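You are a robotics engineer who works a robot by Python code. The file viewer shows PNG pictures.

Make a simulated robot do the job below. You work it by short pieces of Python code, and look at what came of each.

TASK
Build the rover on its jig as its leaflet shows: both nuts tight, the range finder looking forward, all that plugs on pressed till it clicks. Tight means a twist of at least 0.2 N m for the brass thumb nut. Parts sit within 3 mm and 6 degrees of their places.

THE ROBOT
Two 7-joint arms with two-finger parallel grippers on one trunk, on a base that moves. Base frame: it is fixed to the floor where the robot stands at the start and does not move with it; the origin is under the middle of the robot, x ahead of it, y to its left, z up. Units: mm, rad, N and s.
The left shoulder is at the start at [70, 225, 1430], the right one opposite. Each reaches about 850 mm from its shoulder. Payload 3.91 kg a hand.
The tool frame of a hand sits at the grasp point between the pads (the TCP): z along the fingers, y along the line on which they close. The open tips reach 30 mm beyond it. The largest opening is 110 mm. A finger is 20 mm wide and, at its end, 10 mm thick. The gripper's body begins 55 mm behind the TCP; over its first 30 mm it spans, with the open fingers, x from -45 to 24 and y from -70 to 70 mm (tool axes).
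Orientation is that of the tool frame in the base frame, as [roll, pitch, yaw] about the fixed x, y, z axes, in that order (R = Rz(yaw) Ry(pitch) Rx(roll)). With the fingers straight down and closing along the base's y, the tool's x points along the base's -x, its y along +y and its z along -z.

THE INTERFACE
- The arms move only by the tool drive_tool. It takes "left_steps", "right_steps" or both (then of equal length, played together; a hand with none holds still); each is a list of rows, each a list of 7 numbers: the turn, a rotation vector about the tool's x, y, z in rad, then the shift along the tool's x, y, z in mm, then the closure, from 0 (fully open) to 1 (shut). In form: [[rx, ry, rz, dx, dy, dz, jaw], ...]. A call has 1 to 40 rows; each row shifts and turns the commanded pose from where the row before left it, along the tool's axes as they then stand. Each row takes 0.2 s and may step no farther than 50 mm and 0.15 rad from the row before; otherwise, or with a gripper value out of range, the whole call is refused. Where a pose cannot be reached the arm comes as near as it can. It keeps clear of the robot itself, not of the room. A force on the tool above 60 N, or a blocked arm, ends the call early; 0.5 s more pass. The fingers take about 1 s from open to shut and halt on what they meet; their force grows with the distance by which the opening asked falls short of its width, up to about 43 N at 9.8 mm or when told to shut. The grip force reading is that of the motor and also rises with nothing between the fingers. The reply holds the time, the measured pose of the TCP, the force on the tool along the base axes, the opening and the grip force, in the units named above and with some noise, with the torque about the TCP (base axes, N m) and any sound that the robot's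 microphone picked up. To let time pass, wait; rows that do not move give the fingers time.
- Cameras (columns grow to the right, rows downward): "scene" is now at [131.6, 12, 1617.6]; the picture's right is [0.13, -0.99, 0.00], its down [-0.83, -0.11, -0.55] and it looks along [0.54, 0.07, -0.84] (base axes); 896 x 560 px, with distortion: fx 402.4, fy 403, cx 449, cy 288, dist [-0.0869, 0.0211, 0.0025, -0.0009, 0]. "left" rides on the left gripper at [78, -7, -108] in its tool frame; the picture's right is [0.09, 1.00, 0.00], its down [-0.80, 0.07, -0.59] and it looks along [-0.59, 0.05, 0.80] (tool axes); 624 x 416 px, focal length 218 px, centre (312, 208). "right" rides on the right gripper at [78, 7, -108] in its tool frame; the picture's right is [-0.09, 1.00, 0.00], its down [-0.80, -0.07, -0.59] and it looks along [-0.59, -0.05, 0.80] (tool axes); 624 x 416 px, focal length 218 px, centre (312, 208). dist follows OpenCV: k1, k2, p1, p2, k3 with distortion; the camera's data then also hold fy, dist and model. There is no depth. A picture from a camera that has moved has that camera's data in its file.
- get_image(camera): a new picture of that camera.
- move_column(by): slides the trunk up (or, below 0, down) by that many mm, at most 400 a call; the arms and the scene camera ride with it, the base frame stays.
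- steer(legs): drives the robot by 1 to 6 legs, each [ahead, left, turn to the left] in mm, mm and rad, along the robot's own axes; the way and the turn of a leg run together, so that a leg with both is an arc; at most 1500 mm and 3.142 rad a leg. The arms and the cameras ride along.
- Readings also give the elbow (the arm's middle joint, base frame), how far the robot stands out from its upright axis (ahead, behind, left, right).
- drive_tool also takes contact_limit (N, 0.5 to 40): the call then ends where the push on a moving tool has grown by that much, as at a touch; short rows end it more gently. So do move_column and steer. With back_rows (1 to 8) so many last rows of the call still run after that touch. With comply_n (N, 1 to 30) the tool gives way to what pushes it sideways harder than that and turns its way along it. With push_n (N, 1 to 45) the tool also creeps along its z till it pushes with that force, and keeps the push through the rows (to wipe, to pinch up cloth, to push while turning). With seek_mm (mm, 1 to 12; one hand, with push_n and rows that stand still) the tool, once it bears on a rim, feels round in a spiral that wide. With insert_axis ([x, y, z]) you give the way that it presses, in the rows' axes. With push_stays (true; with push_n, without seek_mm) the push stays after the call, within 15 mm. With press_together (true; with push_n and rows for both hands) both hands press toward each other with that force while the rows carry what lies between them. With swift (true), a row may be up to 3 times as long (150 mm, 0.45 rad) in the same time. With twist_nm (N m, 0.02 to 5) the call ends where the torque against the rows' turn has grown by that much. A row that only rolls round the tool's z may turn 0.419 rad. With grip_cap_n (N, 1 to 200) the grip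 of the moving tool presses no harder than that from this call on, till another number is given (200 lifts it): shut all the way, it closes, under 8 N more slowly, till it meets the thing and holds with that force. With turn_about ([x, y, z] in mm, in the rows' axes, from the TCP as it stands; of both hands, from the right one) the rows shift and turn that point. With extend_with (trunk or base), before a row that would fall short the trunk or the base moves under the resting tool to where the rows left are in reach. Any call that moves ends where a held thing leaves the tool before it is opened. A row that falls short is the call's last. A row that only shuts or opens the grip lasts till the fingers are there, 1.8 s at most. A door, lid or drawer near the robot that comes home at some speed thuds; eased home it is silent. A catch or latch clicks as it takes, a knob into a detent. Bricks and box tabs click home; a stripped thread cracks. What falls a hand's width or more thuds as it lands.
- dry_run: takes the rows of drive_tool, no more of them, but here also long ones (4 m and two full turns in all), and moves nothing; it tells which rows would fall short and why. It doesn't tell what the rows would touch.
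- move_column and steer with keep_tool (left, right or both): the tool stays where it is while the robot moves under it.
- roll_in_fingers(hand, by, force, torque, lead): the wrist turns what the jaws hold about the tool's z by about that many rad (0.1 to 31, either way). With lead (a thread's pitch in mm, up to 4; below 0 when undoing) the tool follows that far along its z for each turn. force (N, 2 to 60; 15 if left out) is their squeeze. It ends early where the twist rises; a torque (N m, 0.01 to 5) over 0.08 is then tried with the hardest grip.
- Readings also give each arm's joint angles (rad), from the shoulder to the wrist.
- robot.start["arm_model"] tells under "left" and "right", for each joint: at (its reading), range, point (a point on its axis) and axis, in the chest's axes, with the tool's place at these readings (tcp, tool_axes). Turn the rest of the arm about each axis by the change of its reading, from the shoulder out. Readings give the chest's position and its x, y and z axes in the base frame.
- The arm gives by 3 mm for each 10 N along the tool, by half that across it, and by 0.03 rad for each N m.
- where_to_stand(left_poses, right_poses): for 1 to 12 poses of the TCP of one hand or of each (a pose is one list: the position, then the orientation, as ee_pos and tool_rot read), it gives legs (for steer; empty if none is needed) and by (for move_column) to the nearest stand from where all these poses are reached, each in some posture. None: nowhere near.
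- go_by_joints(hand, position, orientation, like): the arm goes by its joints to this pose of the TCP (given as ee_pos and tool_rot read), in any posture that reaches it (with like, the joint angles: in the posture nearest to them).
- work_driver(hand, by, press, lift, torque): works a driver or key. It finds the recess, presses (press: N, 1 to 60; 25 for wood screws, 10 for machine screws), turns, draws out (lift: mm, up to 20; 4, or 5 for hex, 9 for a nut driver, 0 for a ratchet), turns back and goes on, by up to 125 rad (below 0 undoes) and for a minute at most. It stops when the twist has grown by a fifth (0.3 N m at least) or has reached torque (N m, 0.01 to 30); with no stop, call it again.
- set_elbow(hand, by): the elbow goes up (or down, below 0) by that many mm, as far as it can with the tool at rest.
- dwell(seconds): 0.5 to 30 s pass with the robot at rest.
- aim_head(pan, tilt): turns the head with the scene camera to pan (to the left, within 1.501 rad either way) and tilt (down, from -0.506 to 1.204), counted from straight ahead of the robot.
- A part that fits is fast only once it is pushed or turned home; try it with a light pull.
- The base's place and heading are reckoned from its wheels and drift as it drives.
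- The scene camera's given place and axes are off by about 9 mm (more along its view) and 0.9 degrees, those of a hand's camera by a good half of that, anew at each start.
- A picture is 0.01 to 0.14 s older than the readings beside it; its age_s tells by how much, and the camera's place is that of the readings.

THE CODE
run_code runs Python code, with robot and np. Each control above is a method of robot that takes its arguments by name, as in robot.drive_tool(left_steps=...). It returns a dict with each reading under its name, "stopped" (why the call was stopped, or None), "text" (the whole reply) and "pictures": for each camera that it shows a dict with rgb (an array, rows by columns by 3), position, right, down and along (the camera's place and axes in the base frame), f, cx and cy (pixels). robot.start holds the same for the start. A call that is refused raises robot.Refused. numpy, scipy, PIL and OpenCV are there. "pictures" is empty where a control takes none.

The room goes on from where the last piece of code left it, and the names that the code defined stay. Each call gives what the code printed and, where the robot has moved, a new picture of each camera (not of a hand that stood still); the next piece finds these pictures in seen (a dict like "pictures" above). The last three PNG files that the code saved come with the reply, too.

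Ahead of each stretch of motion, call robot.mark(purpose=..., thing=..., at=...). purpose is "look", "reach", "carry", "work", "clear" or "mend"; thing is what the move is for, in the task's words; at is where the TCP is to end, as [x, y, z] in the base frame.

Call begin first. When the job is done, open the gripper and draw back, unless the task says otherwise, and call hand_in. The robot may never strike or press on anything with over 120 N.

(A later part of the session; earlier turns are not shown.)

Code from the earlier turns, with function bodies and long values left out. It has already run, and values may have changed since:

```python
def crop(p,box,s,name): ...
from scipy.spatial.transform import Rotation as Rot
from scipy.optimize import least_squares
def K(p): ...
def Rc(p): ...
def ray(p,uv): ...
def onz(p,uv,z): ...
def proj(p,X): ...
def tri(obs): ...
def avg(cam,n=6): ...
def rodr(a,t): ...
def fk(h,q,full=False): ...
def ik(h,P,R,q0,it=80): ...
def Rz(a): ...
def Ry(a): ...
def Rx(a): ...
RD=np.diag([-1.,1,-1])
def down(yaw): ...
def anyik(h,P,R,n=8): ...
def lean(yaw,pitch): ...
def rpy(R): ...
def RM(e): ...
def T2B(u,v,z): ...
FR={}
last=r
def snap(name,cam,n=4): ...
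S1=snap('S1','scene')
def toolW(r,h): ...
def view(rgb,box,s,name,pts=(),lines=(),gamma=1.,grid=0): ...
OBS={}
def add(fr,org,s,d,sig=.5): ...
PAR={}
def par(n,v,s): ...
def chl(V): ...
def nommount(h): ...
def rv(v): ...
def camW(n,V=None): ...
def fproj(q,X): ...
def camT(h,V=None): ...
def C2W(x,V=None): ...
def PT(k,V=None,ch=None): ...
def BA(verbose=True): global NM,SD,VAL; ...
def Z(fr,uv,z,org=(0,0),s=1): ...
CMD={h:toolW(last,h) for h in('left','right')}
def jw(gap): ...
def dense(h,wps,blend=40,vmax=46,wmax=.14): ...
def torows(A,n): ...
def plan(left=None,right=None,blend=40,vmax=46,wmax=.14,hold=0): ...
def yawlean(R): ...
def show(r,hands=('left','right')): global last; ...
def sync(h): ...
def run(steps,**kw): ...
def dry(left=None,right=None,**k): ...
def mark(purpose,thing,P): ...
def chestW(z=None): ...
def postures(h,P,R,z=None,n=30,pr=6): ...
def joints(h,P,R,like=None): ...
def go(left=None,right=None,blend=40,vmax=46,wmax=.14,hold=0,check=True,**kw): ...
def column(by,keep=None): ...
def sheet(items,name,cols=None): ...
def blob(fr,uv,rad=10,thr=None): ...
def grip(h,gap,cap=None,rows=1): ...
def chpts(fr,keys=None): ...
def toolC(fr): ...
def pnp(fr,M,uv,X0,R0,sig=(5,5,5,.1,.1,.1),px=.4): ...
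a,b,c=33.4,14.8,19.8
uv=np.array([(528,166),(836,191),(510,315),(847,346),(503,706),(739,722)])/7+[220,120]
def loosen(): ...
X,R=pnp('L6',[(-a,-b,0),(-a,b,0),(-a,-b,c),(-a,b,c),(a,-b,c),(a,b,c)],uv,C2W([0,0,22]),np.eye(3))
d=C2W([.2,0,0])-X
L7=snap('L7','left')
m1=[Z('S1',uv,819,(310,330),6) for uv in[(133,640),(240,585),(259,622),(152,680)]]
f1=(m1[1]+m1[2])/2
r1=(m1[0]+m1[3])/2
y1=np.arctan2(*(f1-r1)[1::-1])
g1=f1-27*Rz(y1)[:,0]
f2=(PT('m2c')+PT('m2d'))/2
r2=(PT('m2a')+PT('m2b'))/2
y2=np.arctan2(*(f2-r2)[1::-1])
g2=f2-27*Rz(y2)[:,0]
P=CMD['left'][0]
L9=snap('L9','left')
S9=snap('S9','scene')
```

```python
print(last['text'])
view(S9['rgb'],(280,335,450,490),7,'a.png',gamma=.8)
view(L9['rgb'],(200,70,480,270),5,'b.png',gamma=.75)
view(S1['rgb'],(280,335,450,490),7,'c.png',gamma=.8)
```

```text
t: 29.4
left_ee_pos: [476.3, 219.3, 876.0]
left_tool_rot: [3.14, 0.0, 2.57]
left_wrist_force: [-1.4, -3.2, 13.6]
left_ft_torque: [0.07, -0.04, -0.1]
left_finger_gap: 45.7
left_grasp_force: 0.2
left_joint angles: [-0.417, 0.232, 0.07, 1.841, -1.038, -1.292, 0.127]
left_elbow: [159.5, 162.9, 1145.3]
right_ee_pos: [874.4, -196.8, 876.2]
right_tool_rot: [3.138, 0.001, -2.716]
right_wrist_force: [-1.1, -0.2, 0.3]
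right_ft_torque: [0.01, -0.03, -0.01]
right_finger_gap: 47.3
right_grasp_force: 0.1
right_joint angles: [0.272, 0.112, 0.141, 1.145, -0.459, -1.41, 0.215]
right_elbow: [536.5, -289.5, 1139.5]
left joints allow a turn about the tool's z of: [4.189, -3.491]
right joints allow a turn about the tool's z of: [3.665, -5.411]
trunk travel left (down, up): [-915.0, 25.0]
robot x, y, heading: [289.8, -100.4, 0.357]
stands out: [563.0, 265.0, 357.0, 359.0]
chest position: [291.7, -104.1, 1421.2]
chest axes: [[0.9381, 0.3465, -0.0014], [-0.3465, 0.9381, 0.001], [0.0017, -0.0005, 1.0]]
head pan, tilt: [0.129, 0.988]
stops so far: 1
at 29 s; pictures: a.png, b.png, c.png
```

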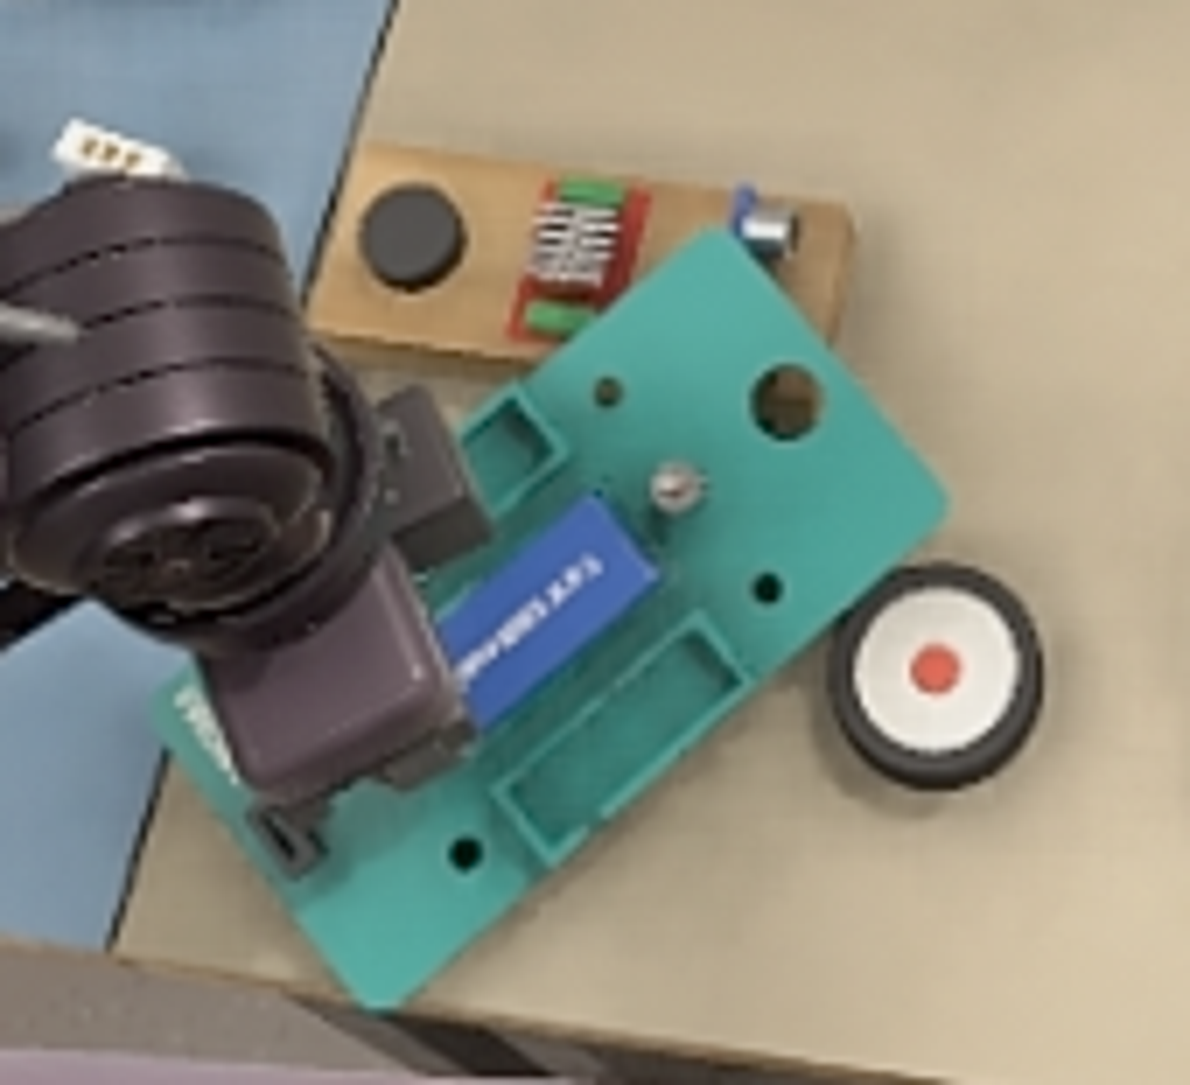

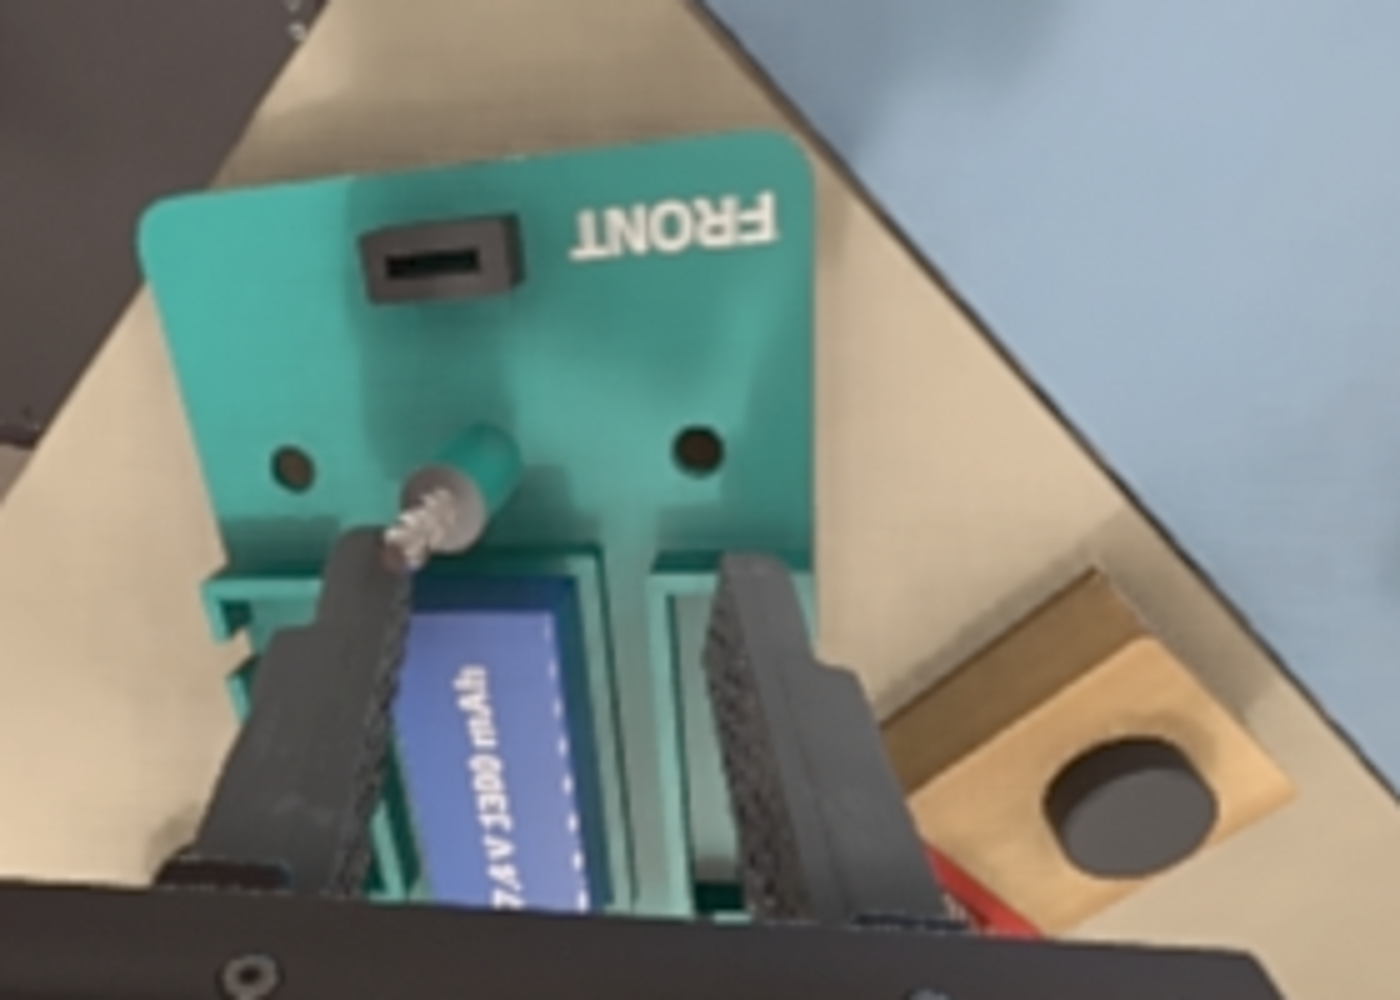

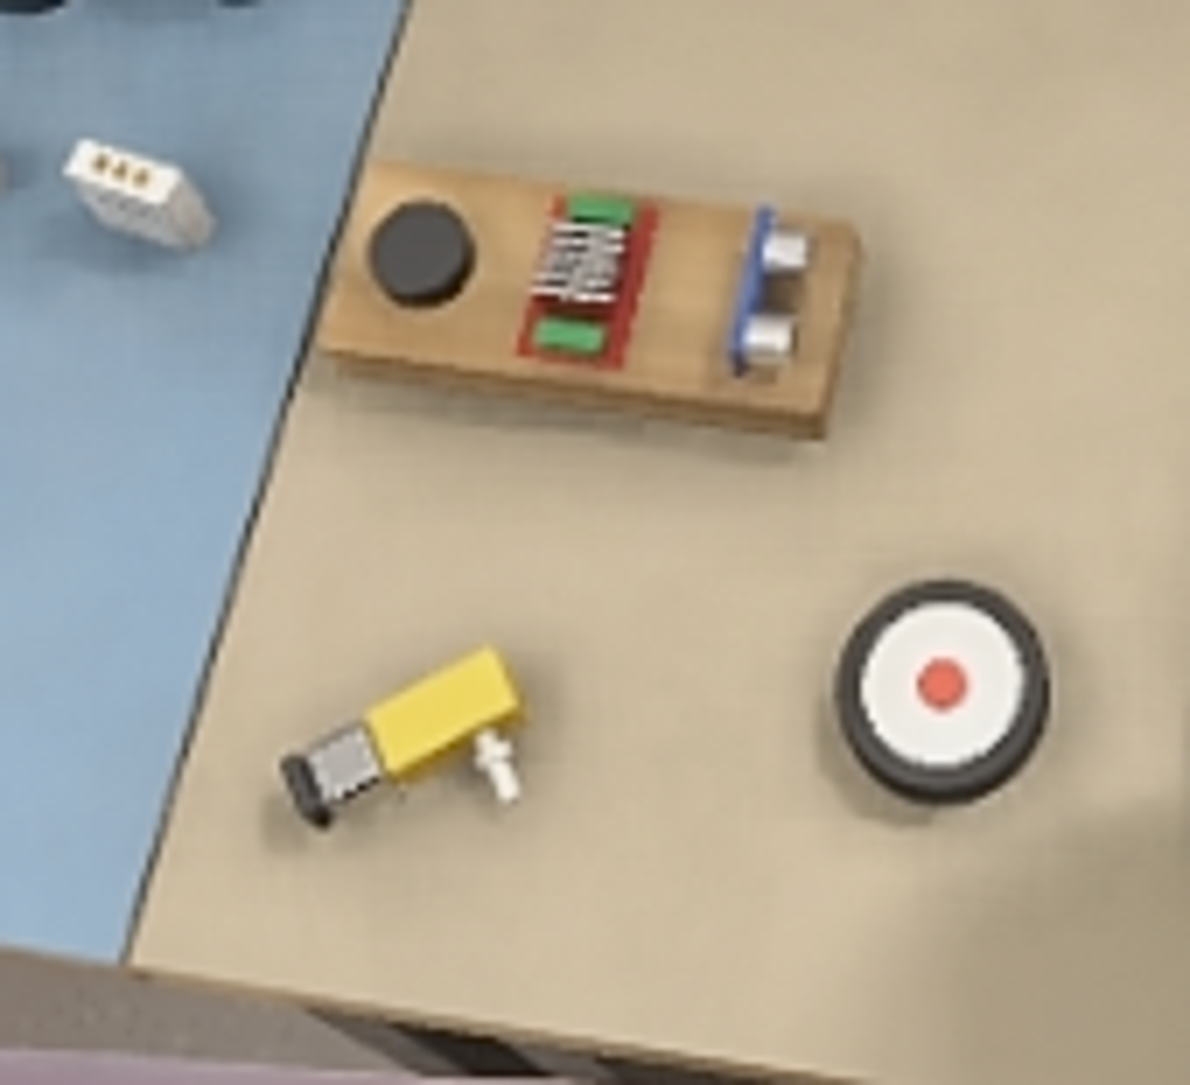

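```python
def pnp2(sets,X0,R0,sig=(30,30,30,.5,.5,.5),px=.4):
    qs=[(camW(fr),np.array(M,float),np.array(uv,float)) for fr,M,uv in sets];n=len(qs)
    def f(x):
        R=rv(x[3:6])@R0;o=[]
        for i,(q,M,uv) in enumerate(qs): o.append(((fproj(q,M@R.T+X0+x[:3]+(x[3+3*i:6+3*i] if i else 0))-uv)/px).ravel())
        return np.r_[np.concatenate(o),x[:6]/np.array(sig),x[6:]/1.2]
    s=least_squares(f,np.zeros(3+3*n));X=X0+s.x[:3];R=rv(s.x[3:6])@R0
    print('pnp',X,np.degrees(Rot.from_matrix(R).as_euler('ZYX')),'res',(s.fun[:-len(s.x)]*px).round(1),'sd',np.sqrt(np.diag(np.linalg.inv(s.jac.T@s.jac)))[:6],s.x[6:]);return X,R
def CH():
    d=chl(VAL)
    for k in('FL','FR','RL','RR'): d['h'+k]=(d['p'+k][0],d['p'+k][1],0)
    return d
def mk(fr,org,s,d,M=None):
    M=M or CH();return fr,[M[k] for k in d],np.array(list(d.values()))/s+org
sL=mk('L9',(200,70),5,dict(sock=(433,263),hFR=(292,468),hFL=(698,450),shF=(442,509),tipF=(405,550),bFL=(592,566),lFi=(656,584),rFo=(212,590)))
sS=mk('S9',(280,335),7,dict(hRL=(607,391),hRR=(767,588),hFR=(465,853),hole=(787,402),shR=(677,489),rRi=(702,621),rRo=(746,680),rFo=(551,858),rFi=(499,796),lRo=(519,389),lRi=(564,448)))
Xc,Rch=pnp2([sL,sS],np.array([530,30,830.]),Rz(-.7))
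Pt,Rt=toolC('L9');print(Pt)
for sy in(-1,1):
    for sx in(-9,9):
        for t in(0,10): print('finger',sy,sx,t,Rch.T@(Pt+Rt@[sx,sy*(22.85+t),30]-Xc))
for p_ in[(-97,-50,-3),(-97,50,-3),(103,50,-3),(103,-50,-3),(0,0,-3)]: print(p_,Xc+Rch@p_)
for p_ in m1: print('motor top in chassis',Rch.T@(p_-Xc))
```

```text
pnp [544.73  11.37 830.51] [-40.68  -8.03  12.41] res [ 0.9 -0.1 -0.3  0.6  0.5  0.2  0.3 -0.6 -0.6  0.5 -0.9 -0.3  0.3 -0.4 -0.   0.  -0.1  0.3  0.   0.3  0.2  0.6 -0.   0.1 -0.1 -0.3 -0.6 -1.   0.9  0.1  0.1
  0.2 -0.2 -0.7 -0.4 -0.1  0.5  0.7] sd [0.2  0.3  0.67 0.01 0.01 0.  ] [0.72 1.77 0.55]
[521.95  44.88 877.07]
finger -1 -9 0 [-32.37  -8.69  23.66]
finger -1 -9 10 [-34.41 -18.19  26.02]
finger -1 9 0 [-49.81  -4.53  25.26]
finger -1 9 10 [-51.86 -14.03  27.62]
finger 1 -9 0 [-23.01  34.72  12.87]
finger 1 -9 10 [-20.96  44.22  10.51]
finger 1 9 0 [-40.45  38.88  14.48]
finger 1 9 10 [-38.4   48.38  12.12]
(-97, -50, -3) [441.93  36.19 803.41]
(-97, 50, -3) [503.31 112.21 824.7 ]
(103, 50, -3) [653.5  -16.87 852.64]
(103, -50, -3) [592.12 -92.89 831.35]
(0, 0, -3) [545.46  11.6  827.61]
motor top in chassis [-51.22  20.73  -9.07]
motor top in chassis [-15.3   11.85 -12.3 ]
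motor top in chassis [-17.3   -1.58  -9.06]
motor top in chassis [-53.44   6.61  -5.64]
at 29 s; pictures: none, as the robot has not moved
```

```python
P,R=CMD['left'];dirn=np.array([0,0,1.])-.2*R[:,0]
mark('mend','chassis',P+dirn*16)
go(left=[(P+dirn*16,)],vmax=2)
L10=snap('L10','left');S10=snap('S10','scene')
view(S10['rgb'],(280,335,450,490),7,'a.png',gamma=.8)
view(L10['rgb'],(200,70,480,270),5,'b.png',gamma=.75)
```

```text
t 32.4 stopped: None chest z 1419.8 {"left joints allow a turn about the tool's z of": [4.189, -4.538], 'stops so far': 1}
  left P [524.05  42.71 890.5 ] ypr [-52.21  -0.    -0.38] dCmd [ 0.29 -2.76 -0.5 ] F [-0.13 -0.06  0.2 ] T [ 0.    0.   -0.01] gap 45.5 grip 0.0 q [-0.41  0.14  0.15  1.87 -1.14 -1.37  0.13]
at 32 s; pictures: scene, left, a.png, b.png
```

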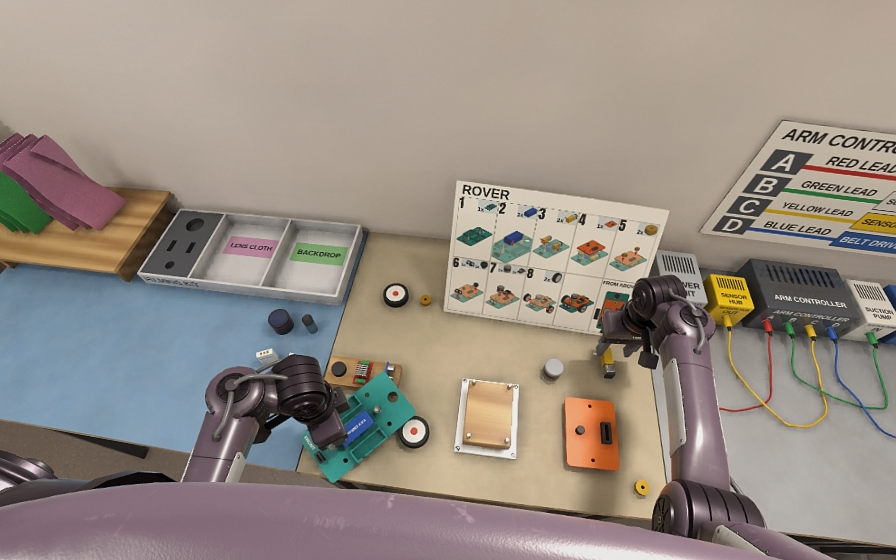

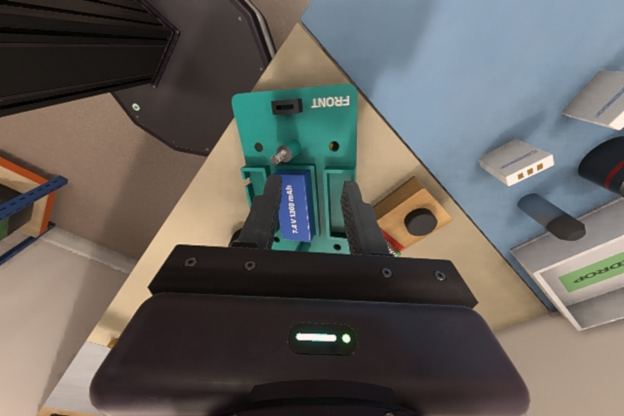

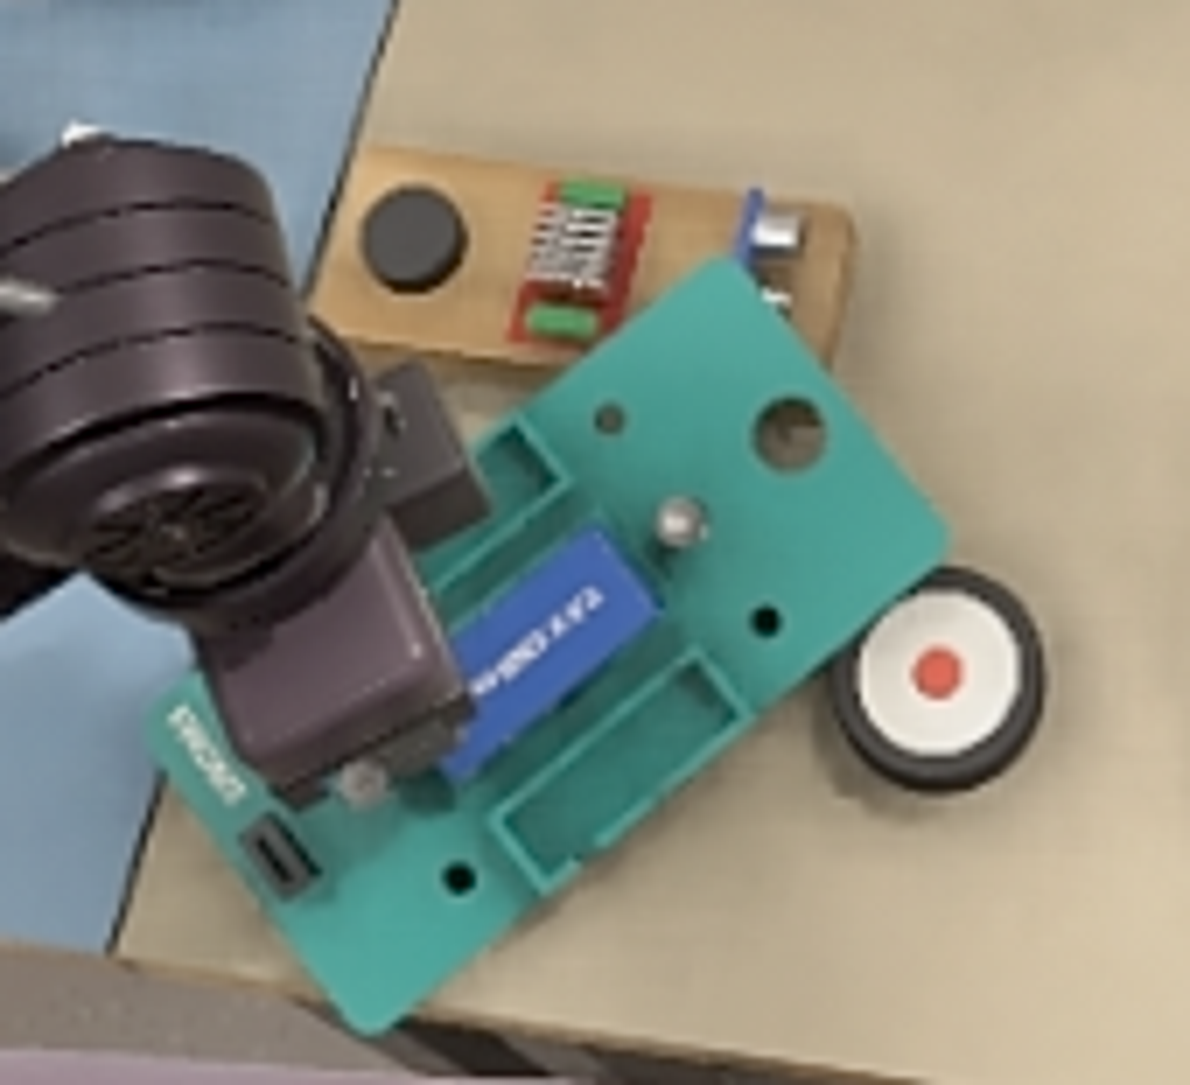

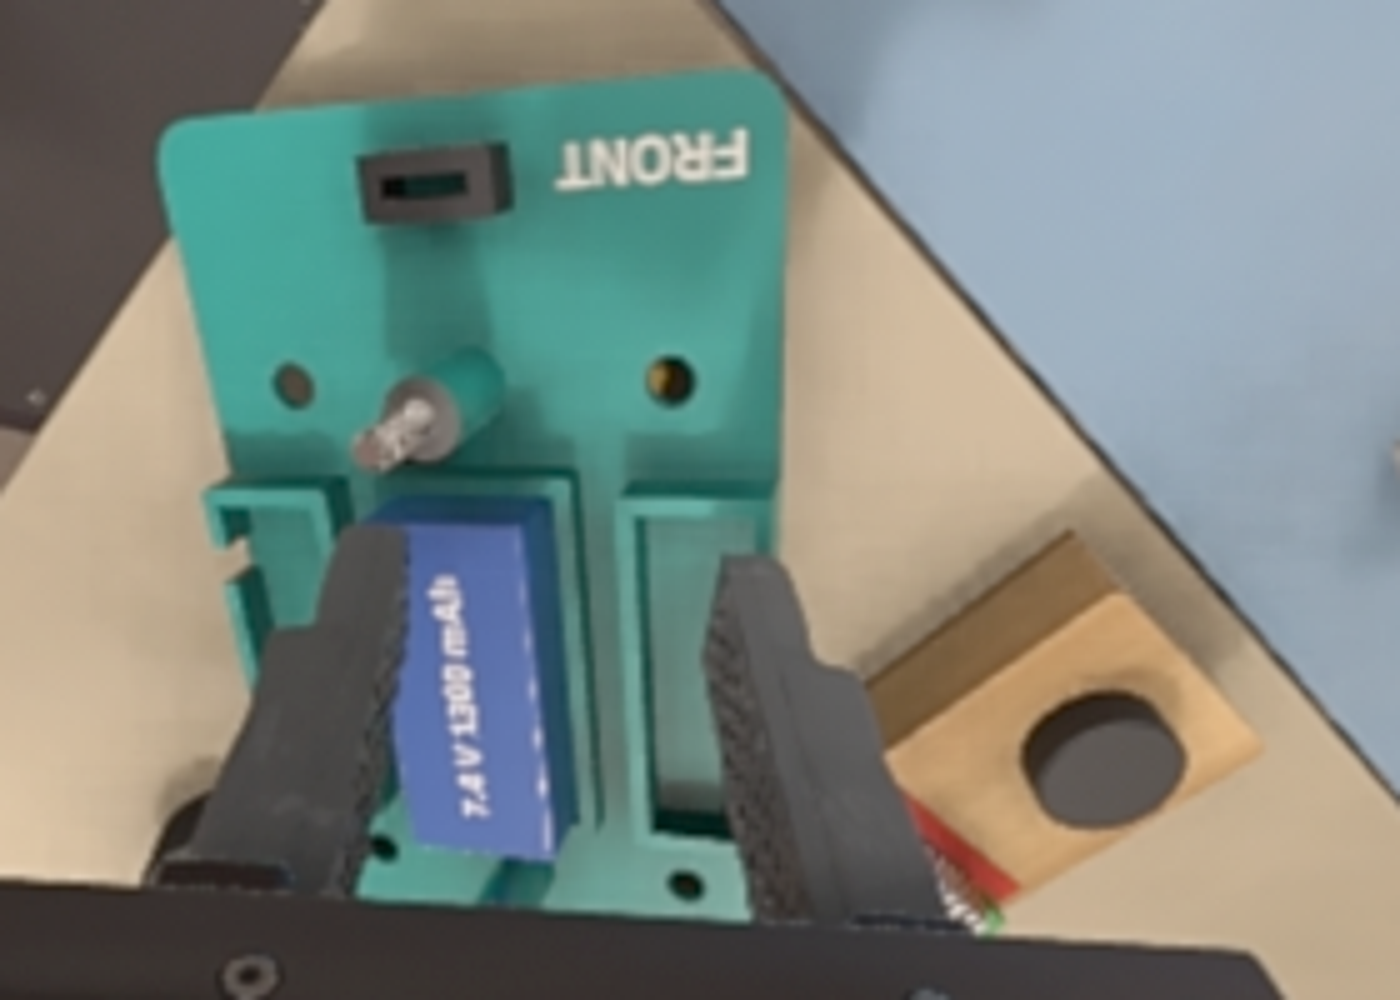

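```python
sL=mk('L10',(200,70),5,dict(sock=(424,186),hFR=(294,385),hFL=(671,381),hRL=(686,885),hRR=(383,847),shF=(420,420),tipF=(373,450),bFL=(571,485),lFi=(626,505),rFo=(213,499),rFi=(316,497),lRi=(644,838)))
sS=mk('S10',(280,335),7,dict(hRL=(609,419),hRR=(766,621),hFR=(459,877),hole=(790,433),shR=(681,522),rRi=(699,654),rRo=(745,714),rFo=(544,886),rFi=(494,822),lRo=(521,415),lRi=(566,475)))
Xc,Rch=pnp2([sL,sS],Xc,Rch)
Pt,Rt=toolC('L10');print(Pt,yawlean(Rt),Rch.T@(Pt+30*Rt[:,2]-Xc))
CMD['left']=(Pt,Rt)
Rg=Rch@RD;loc=lambda x,y,z:Xc+Rch@np.array([x,y,z+30.])
s=plan(left=[(Pt+[4,-4,14],None,55),(loc(0,0,32),Rg,69)],vmax=10,wmax=.08,blend=6)
P,R=CMD['left']
for row in s['left_steps']:
    P=P+R@np.array(row[3:6]);R=R@rv(row[:3]);g=110*(1-row[6])/2
    print([ (Rch.T@(P+R@[0,sy*g,30]-Xc)).round(1) for sy in(-1,1)])
print(robot.dry_run(**s)['text'])
```

```text
pnp [540.57  11.54 826.83] [-42.22  -7.63  16.1 ] res [ 0.9 -0.3 -0.7  0.1  0.5  0.   0.7 -0.1 -0.1  0.   0.3 -0.6 -0.1  0.4 -2.   0.2 -0.1  0.1 -0.2 -0.5  1.   0.4 -0.   0.1 -0.1  0.1 -0.   0.2 -0.1  0.5 -0.
  0.3 -0.1 -0.1 -0.2 -1.1  0.7  0.   0.2  0.2 -0.2 -0.6 -0.3 -0.1  0.5  0.8] sd [0.16 0.23 0.42 0.   0.   0.  ] [-0.32  2.1   0.43]
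[525.9   43.4  889.84] [-52.13  -0.07  -0.22] [-27.66  23.35  31.78]
[array([-29.7,   1.5,  42.5]), array([-21.5,  47.1,  28.1])]
[array([-26. ,   0.8,  49.9]), array([-17. ,  51. ,  34.1])]
[array([-21.7,  -4.1,  50. ]), array([-13.2,  50.2,  35.3])]
[array([-17. , -11.1,  46.1]), array([-9.9, 46.8, 34.1])]
[array([-12.3, -18. ,  42.1]), array([-6.8, 43.4, 33.2])]
[array([ -7.4, -24.7,  38.1]), array([-3.9, 39.9, 32.5])]
[array([ -2.5, -31.3,  34. ]), array([-1.3, 36.3, 32.1])]
[array([  0. , -34.5,  32. ]), array([-0. , 34.5, 32. ])]
every row is in reach
at 32 s; pictures: scene
```

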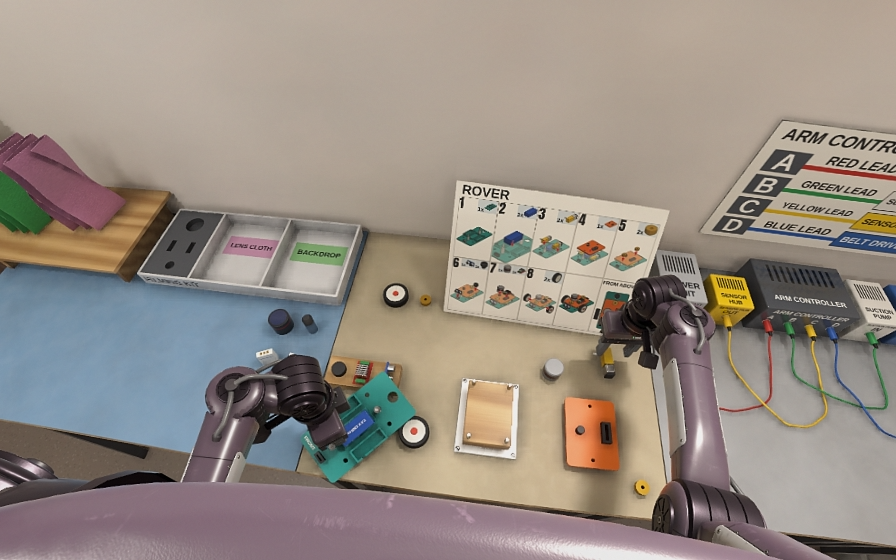

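```python
mark('mend','chassis',loc(0,0,2))
run(s)
L11=snap('L11','left')
M=CH();keys=[k for k in M if k[0]!='p']
def ov(fr,X,R,keys=keys): return fproj(camW(fr),np.array([CH()[k] for k in keys])@R.T+X)
view(L11['rgb'],(200,60,440,260),5.5,'b.png',gamma=.75,pts=ov('L11',Xc,Rch))
Pt,Rt=toolC('L11');print(Rch.T@(Pt+30*Rt[:,2]-Xc),yawlean(Rch.T@Rt))
```

```text
t 34.5 stopped: None chest z 1419.8 {"left joints allow a turn about the tool's z of": [5.061, -2.793], 'stops so far': 1}
  left P [519.68   4.   884.7 ] ypr [-42.18   7.45  16.19] dCmd [-3.48 -0.12 -1.17] F [-0.54 -0.02 -0.3 ] T [-0.   -0.01  0.01] gap 67.6 grip 0.2 q [-0.29  0.81 -0.78  2.01  0.03 -1.16  0.29]
[-2.75 -0.97 32.77] [ 0.06 -0.08  0.12]
at 34 s; pictures: scene, left, b.png
```

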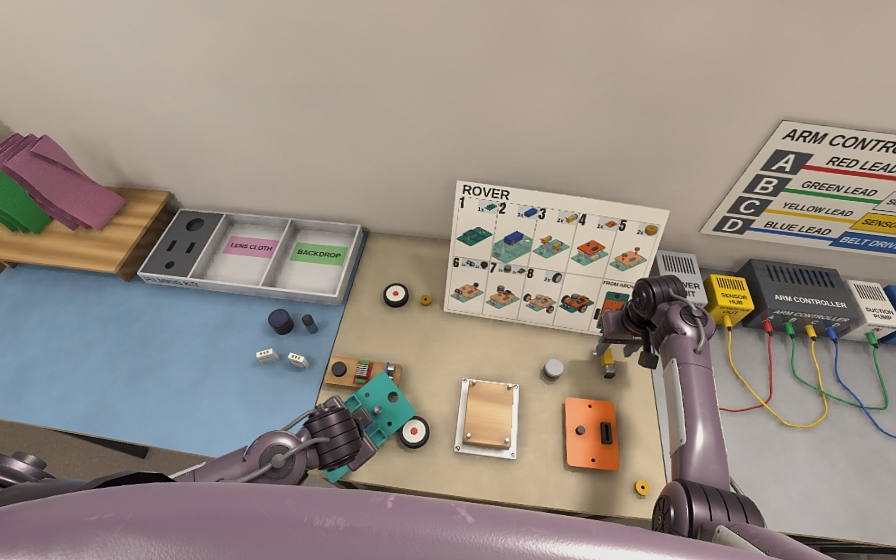

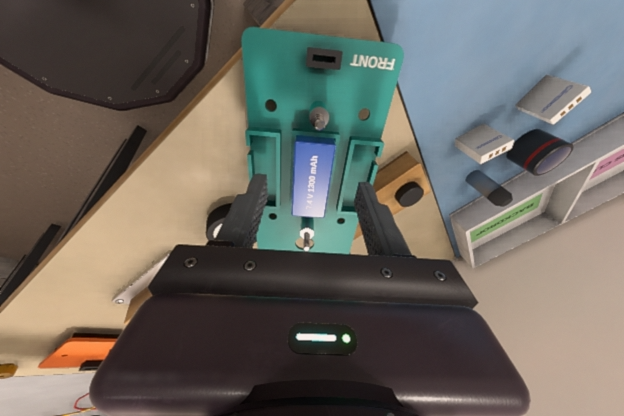

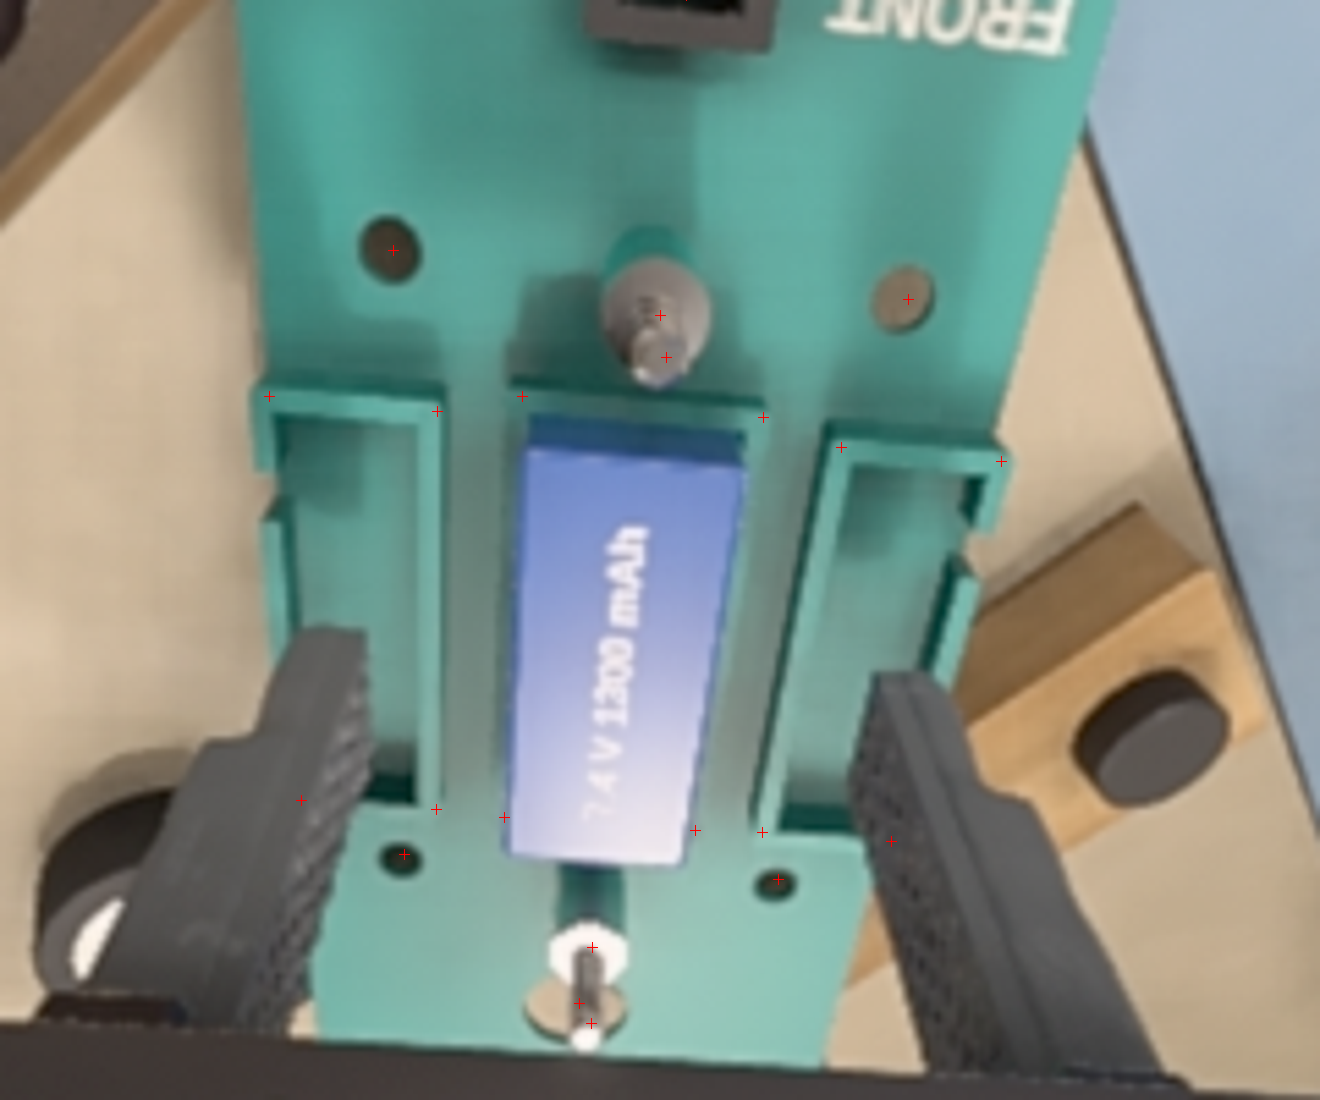

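```python
_chl0=chl
def chl(V):
    d=_chl0(V)
    for k in('FL','FR','RL','RR'): d['h'+k]=(d['p'+k][0],d['p'+k][1],0)
    return d
POSE0={}
def newpose(n,X,R):
    POSE0[n]=(X.copy(),R.copy())
    for i in range(3): par(f'@{n}x{i}',0,10);par(f'@{n}a{i}',0,.2)
def pose(n,V=None):
    V=V or VAL;X,R=POSE0[n];return X+[V[f'@{n}x{i}'] for i in range(3)],rv([V[f'@{n}a{i}'] for i in range(3)])@R
class AnyKey(dict):
    def __contains__(s,k): return '@' in k or dict.__contains__(s,k)
_chl1=chl
def chl(V): return AnyKey(_chl1(V))
def PT(k,V=None,ch=None):
    V=V or VAL;ch=ch or chl(V)
    if '@' in k:
        k,n=k.split('@')
        if not hasattr(ch,n): setattr(ch,n,pose(n,V))
        X,R=getattr(ch,n);return X+R@np.array(ch[k],float)
    return C2W(ch[k],V) if k in ch else np.array([V[k+'.'+a] for a in'xyz'])
at=lambda n,**d:{k+'@'+n:v for k,v in d.items()}
newpose('a',Xc,Rch)
add('L10',(200,70),5,at('a',sock=(424,186),hFR=(294,385),hFL=(671,381),hRL=(686,885),hRR=(383,847),shF=(420,420),tipF=(373,450),lFi=(626,505),rFo=(213,499),rFi=(316,497),lRi=(644,838)),.4)
add('L11',(200,60),5.5,at('a',hFR=(390,250),hFL=(902,298),hRR=(401,860),hRL=(775,886),shF=(656,311),tipF=(658,359),shR=(588,953),tipR=(586,1036),hole=(576,1009),rFo=(263,399),rFi=(430,412),rRi=(428,813),lFi=(838,451),lFo=(997,463),lRi=(762,837),bFR=(518,402),bFL=(757,420)),.4)
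add('L11',(200,60),5.5,dict(caster=(1165,751)));add('L10',(200,70),5,dict(caster=(1110,767)));add('L9',(200,70),5,dict(caster=(1135,818)))
loosen();BA(False)
print({k:round(VAL[k],1) for k in 'cu cv cz shx shz tipz pFx pRx py pz sockx sockz holex bF bR by bz mF mR mi mo mz'.split()})
Xc,Rch=pose('a');Pt,Rt=toolC('L11');e=Rch.T@(Pt+30*Rt[:,2]-Xc);print(e,yawlean(Rch.T@Rt))
CMD['left']=(Pt,CMD['left'][1])
r=go(left=[(loc(0,0,18),),(loc(0,0,1.5),)],vmax=5,blend=3,contact_limit=2)
L12=snap('L12','left')
view(L12['rgb'],(200,60,440,260),5.5,'b.png',gamma=.75,pts=ov('L12',Xc,Rch))
Pt,Rt=toolC('L12');print(Rch.T@(Pt+30*Rt[:,2]-Xc),yawlean(Rch.T@Rt))
```

```text
rms px 0.29 [('R0', 'sock', [0.4, 1.2])]
{'cu': np.float64(603.0), 'cv': np.float64(-234.6), 'cz': np.float64(840.6), 'shx': np.float64(52.2), 'shz': np.float64(22.3), 'tipz': np.float64(40.2), 'pFx': np.float64(-52.2), 'pRx': np.float64(52.1), 'py': np.float64(35.0), 'pz': np.float64(13.5), 'sockx': np.float64(-84.1), 'sockz': np.float64(9.0), 'holex': np.float64(88.1), 'bF': np.float64(-36.2), 'bR': np.float64(36.6), 'by': np.float64(16.8), 'bz': np.float64(7.3), 'mF': np.float64(-33.8), 'mR': np.float64(34.5), 'mi': np.float64(28.4), 'mo': np.float64(51.1), 'mz': np.float64(9.1)}
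[-2.41 -0.16 31.78] [-0.02 -0.65 -0.05]
t 36.8 stopped: stopped in row 8 (left hand): the force on the tool changed by as much as was asked; the commanded pose now lies on the row's line, as far along as the tool got chest z 1419.8 {"left joints allow a turn about the tool's z of": [5.061, -2.618], 'stops so far': 1, 'stopped in row 8 (left hand)': "the force on the tool changed by as much as was asked; the commanded pose now lies on the row's line, as far along as the tool got"}
  left P [531.5    6.44 858.7 ] ypr [-42.18   7.51  16.19] dCmd [ 0.39 -0.97  2.08] F [-0.15  0.48  1.5 ] T [ 0.05 -0.01  0.04] gap 67.6 grip 0.2 q [-0.25  0.76 -0.8   1.9   0.03 -1.1   0.27]
[ 0.49 -0.3   2.63] [-0.21 -0.58 -0.07]
at 37 s; pictures: scene, left, b.png
```

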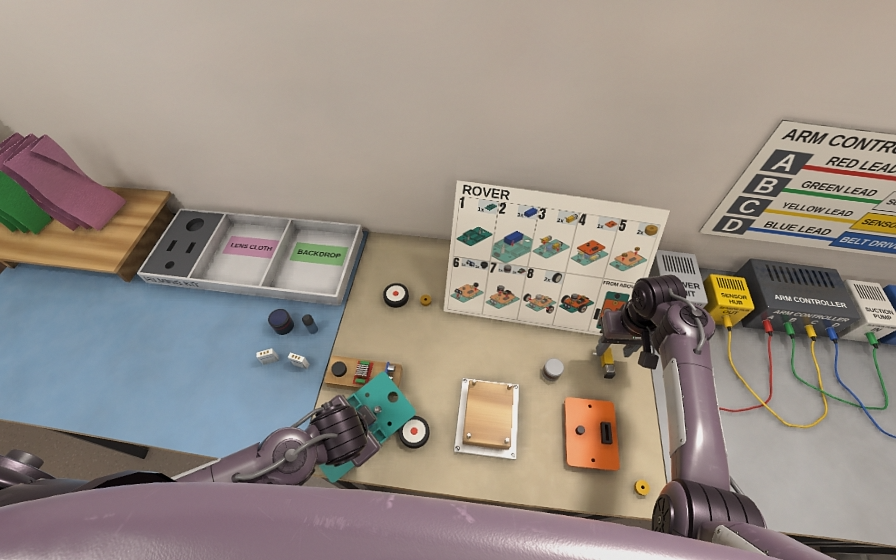

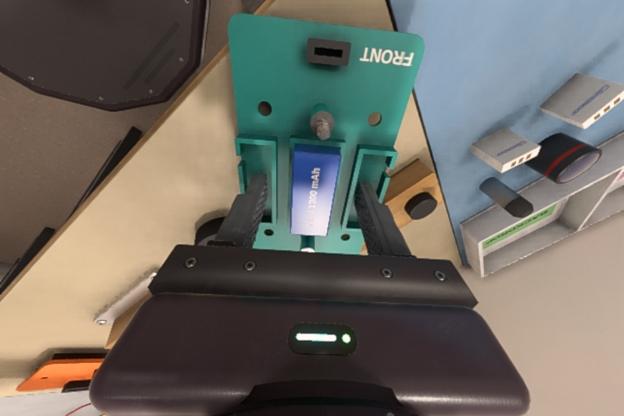

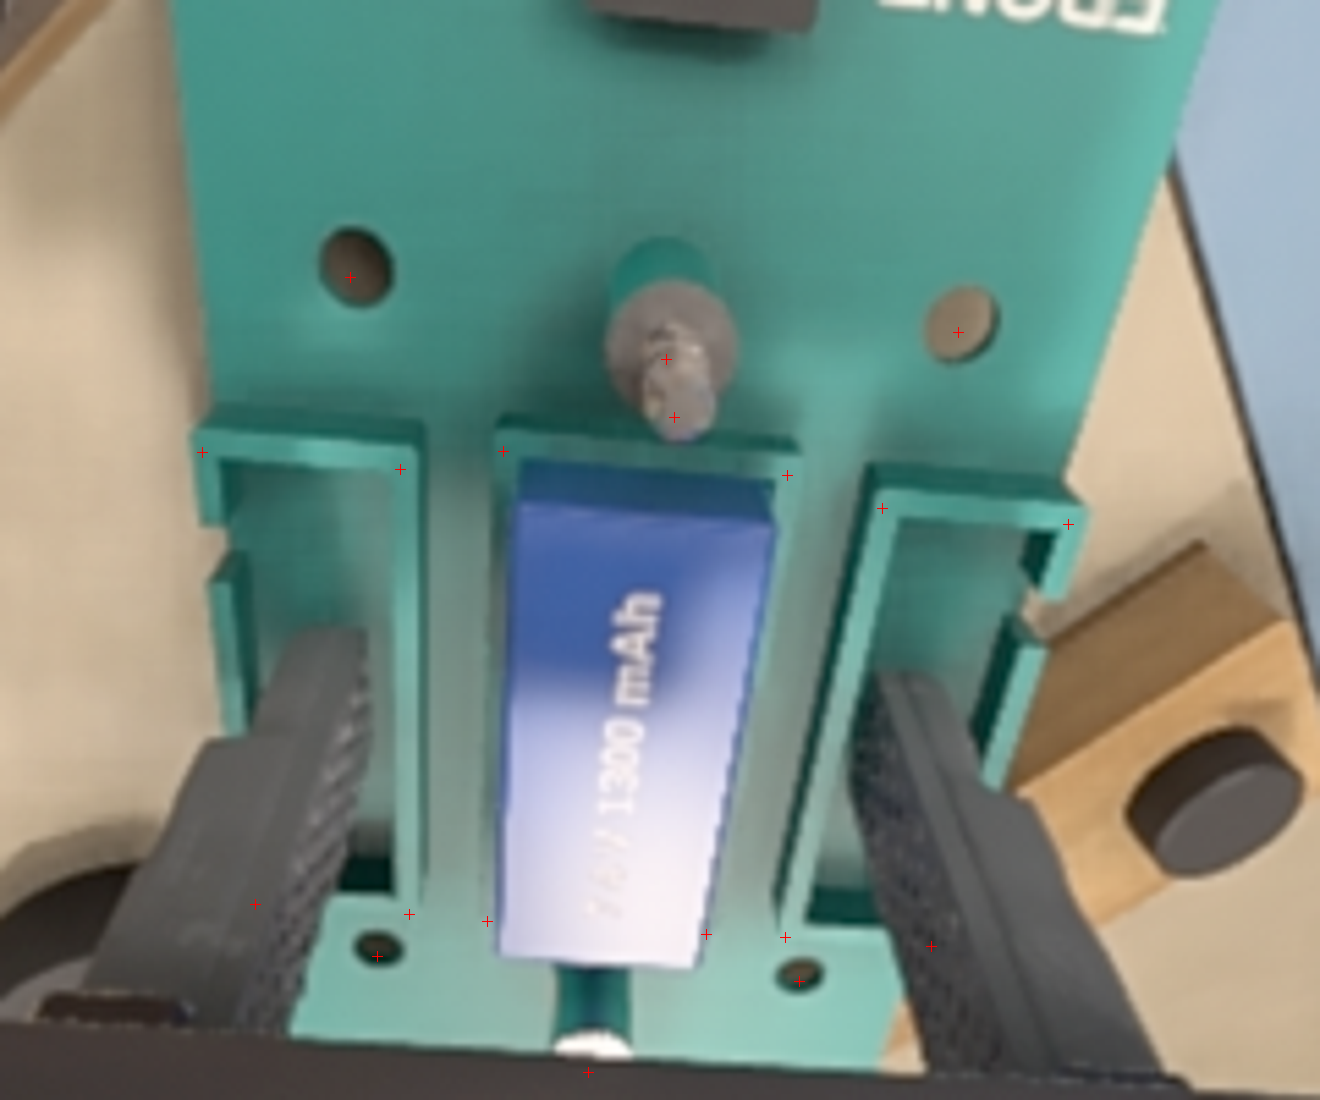

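```python
grip('left',0,200)
assert 52<last['left_finger_gap']<62
P,R=CMD['left']
mark('mend','chassis',[603,-234.6,874])
r=go(left=[(P+[-3,-3,25],),([545,-30,935],down(-.5))],vmax=16,wmax=.08,blend=10)
L13=snap('L13','left')
view(L13['rgb'],(200,30,440,260),5,'b.png',gamma=.75)
```

```text
t 37.8 stopped: None chest z 1419.8 {'left_mean force': [-0.06, -0.32, 1.1], 'right_mean force': [0.08, 0.37, -0.23], "left joints allow a turn about the tool's z of": [5.061, -2.618], 'stops so far': 1}
  left P [531.57   6.63 859.2 ] ypr [-42.18   7.45  16.19] dCmd [0.07 0.19 0.5 ] F [ 0.67 -1.09  1.7 ] T [-0.01 -0.05  0.01] gap 59.3 grip 43.1 q [-0.25  0.76 -0.8   1.9   0.03 -1.1   0.27]
t 39.9 stopped: None chest z 1419.8 {"left joints allow a turn about the tool's z of": [2.094, -4.189], 'stops so far': 1}
  left P [543.69 -30.26 936.3 ] ypr [-28.89   0.23  -0.03] dCmd [-1.31 -0.26  1.3 ] F [ 0.29  0.21 -1.9 ] T [ 0.01 -0.01 -0.01] gap 59.3 grip 42.9 q [-0.44  0.03 -0.09  2.03 -0.53 -1.58  0.1 ]
at 40 s; pictures: scene, left, b.png
```

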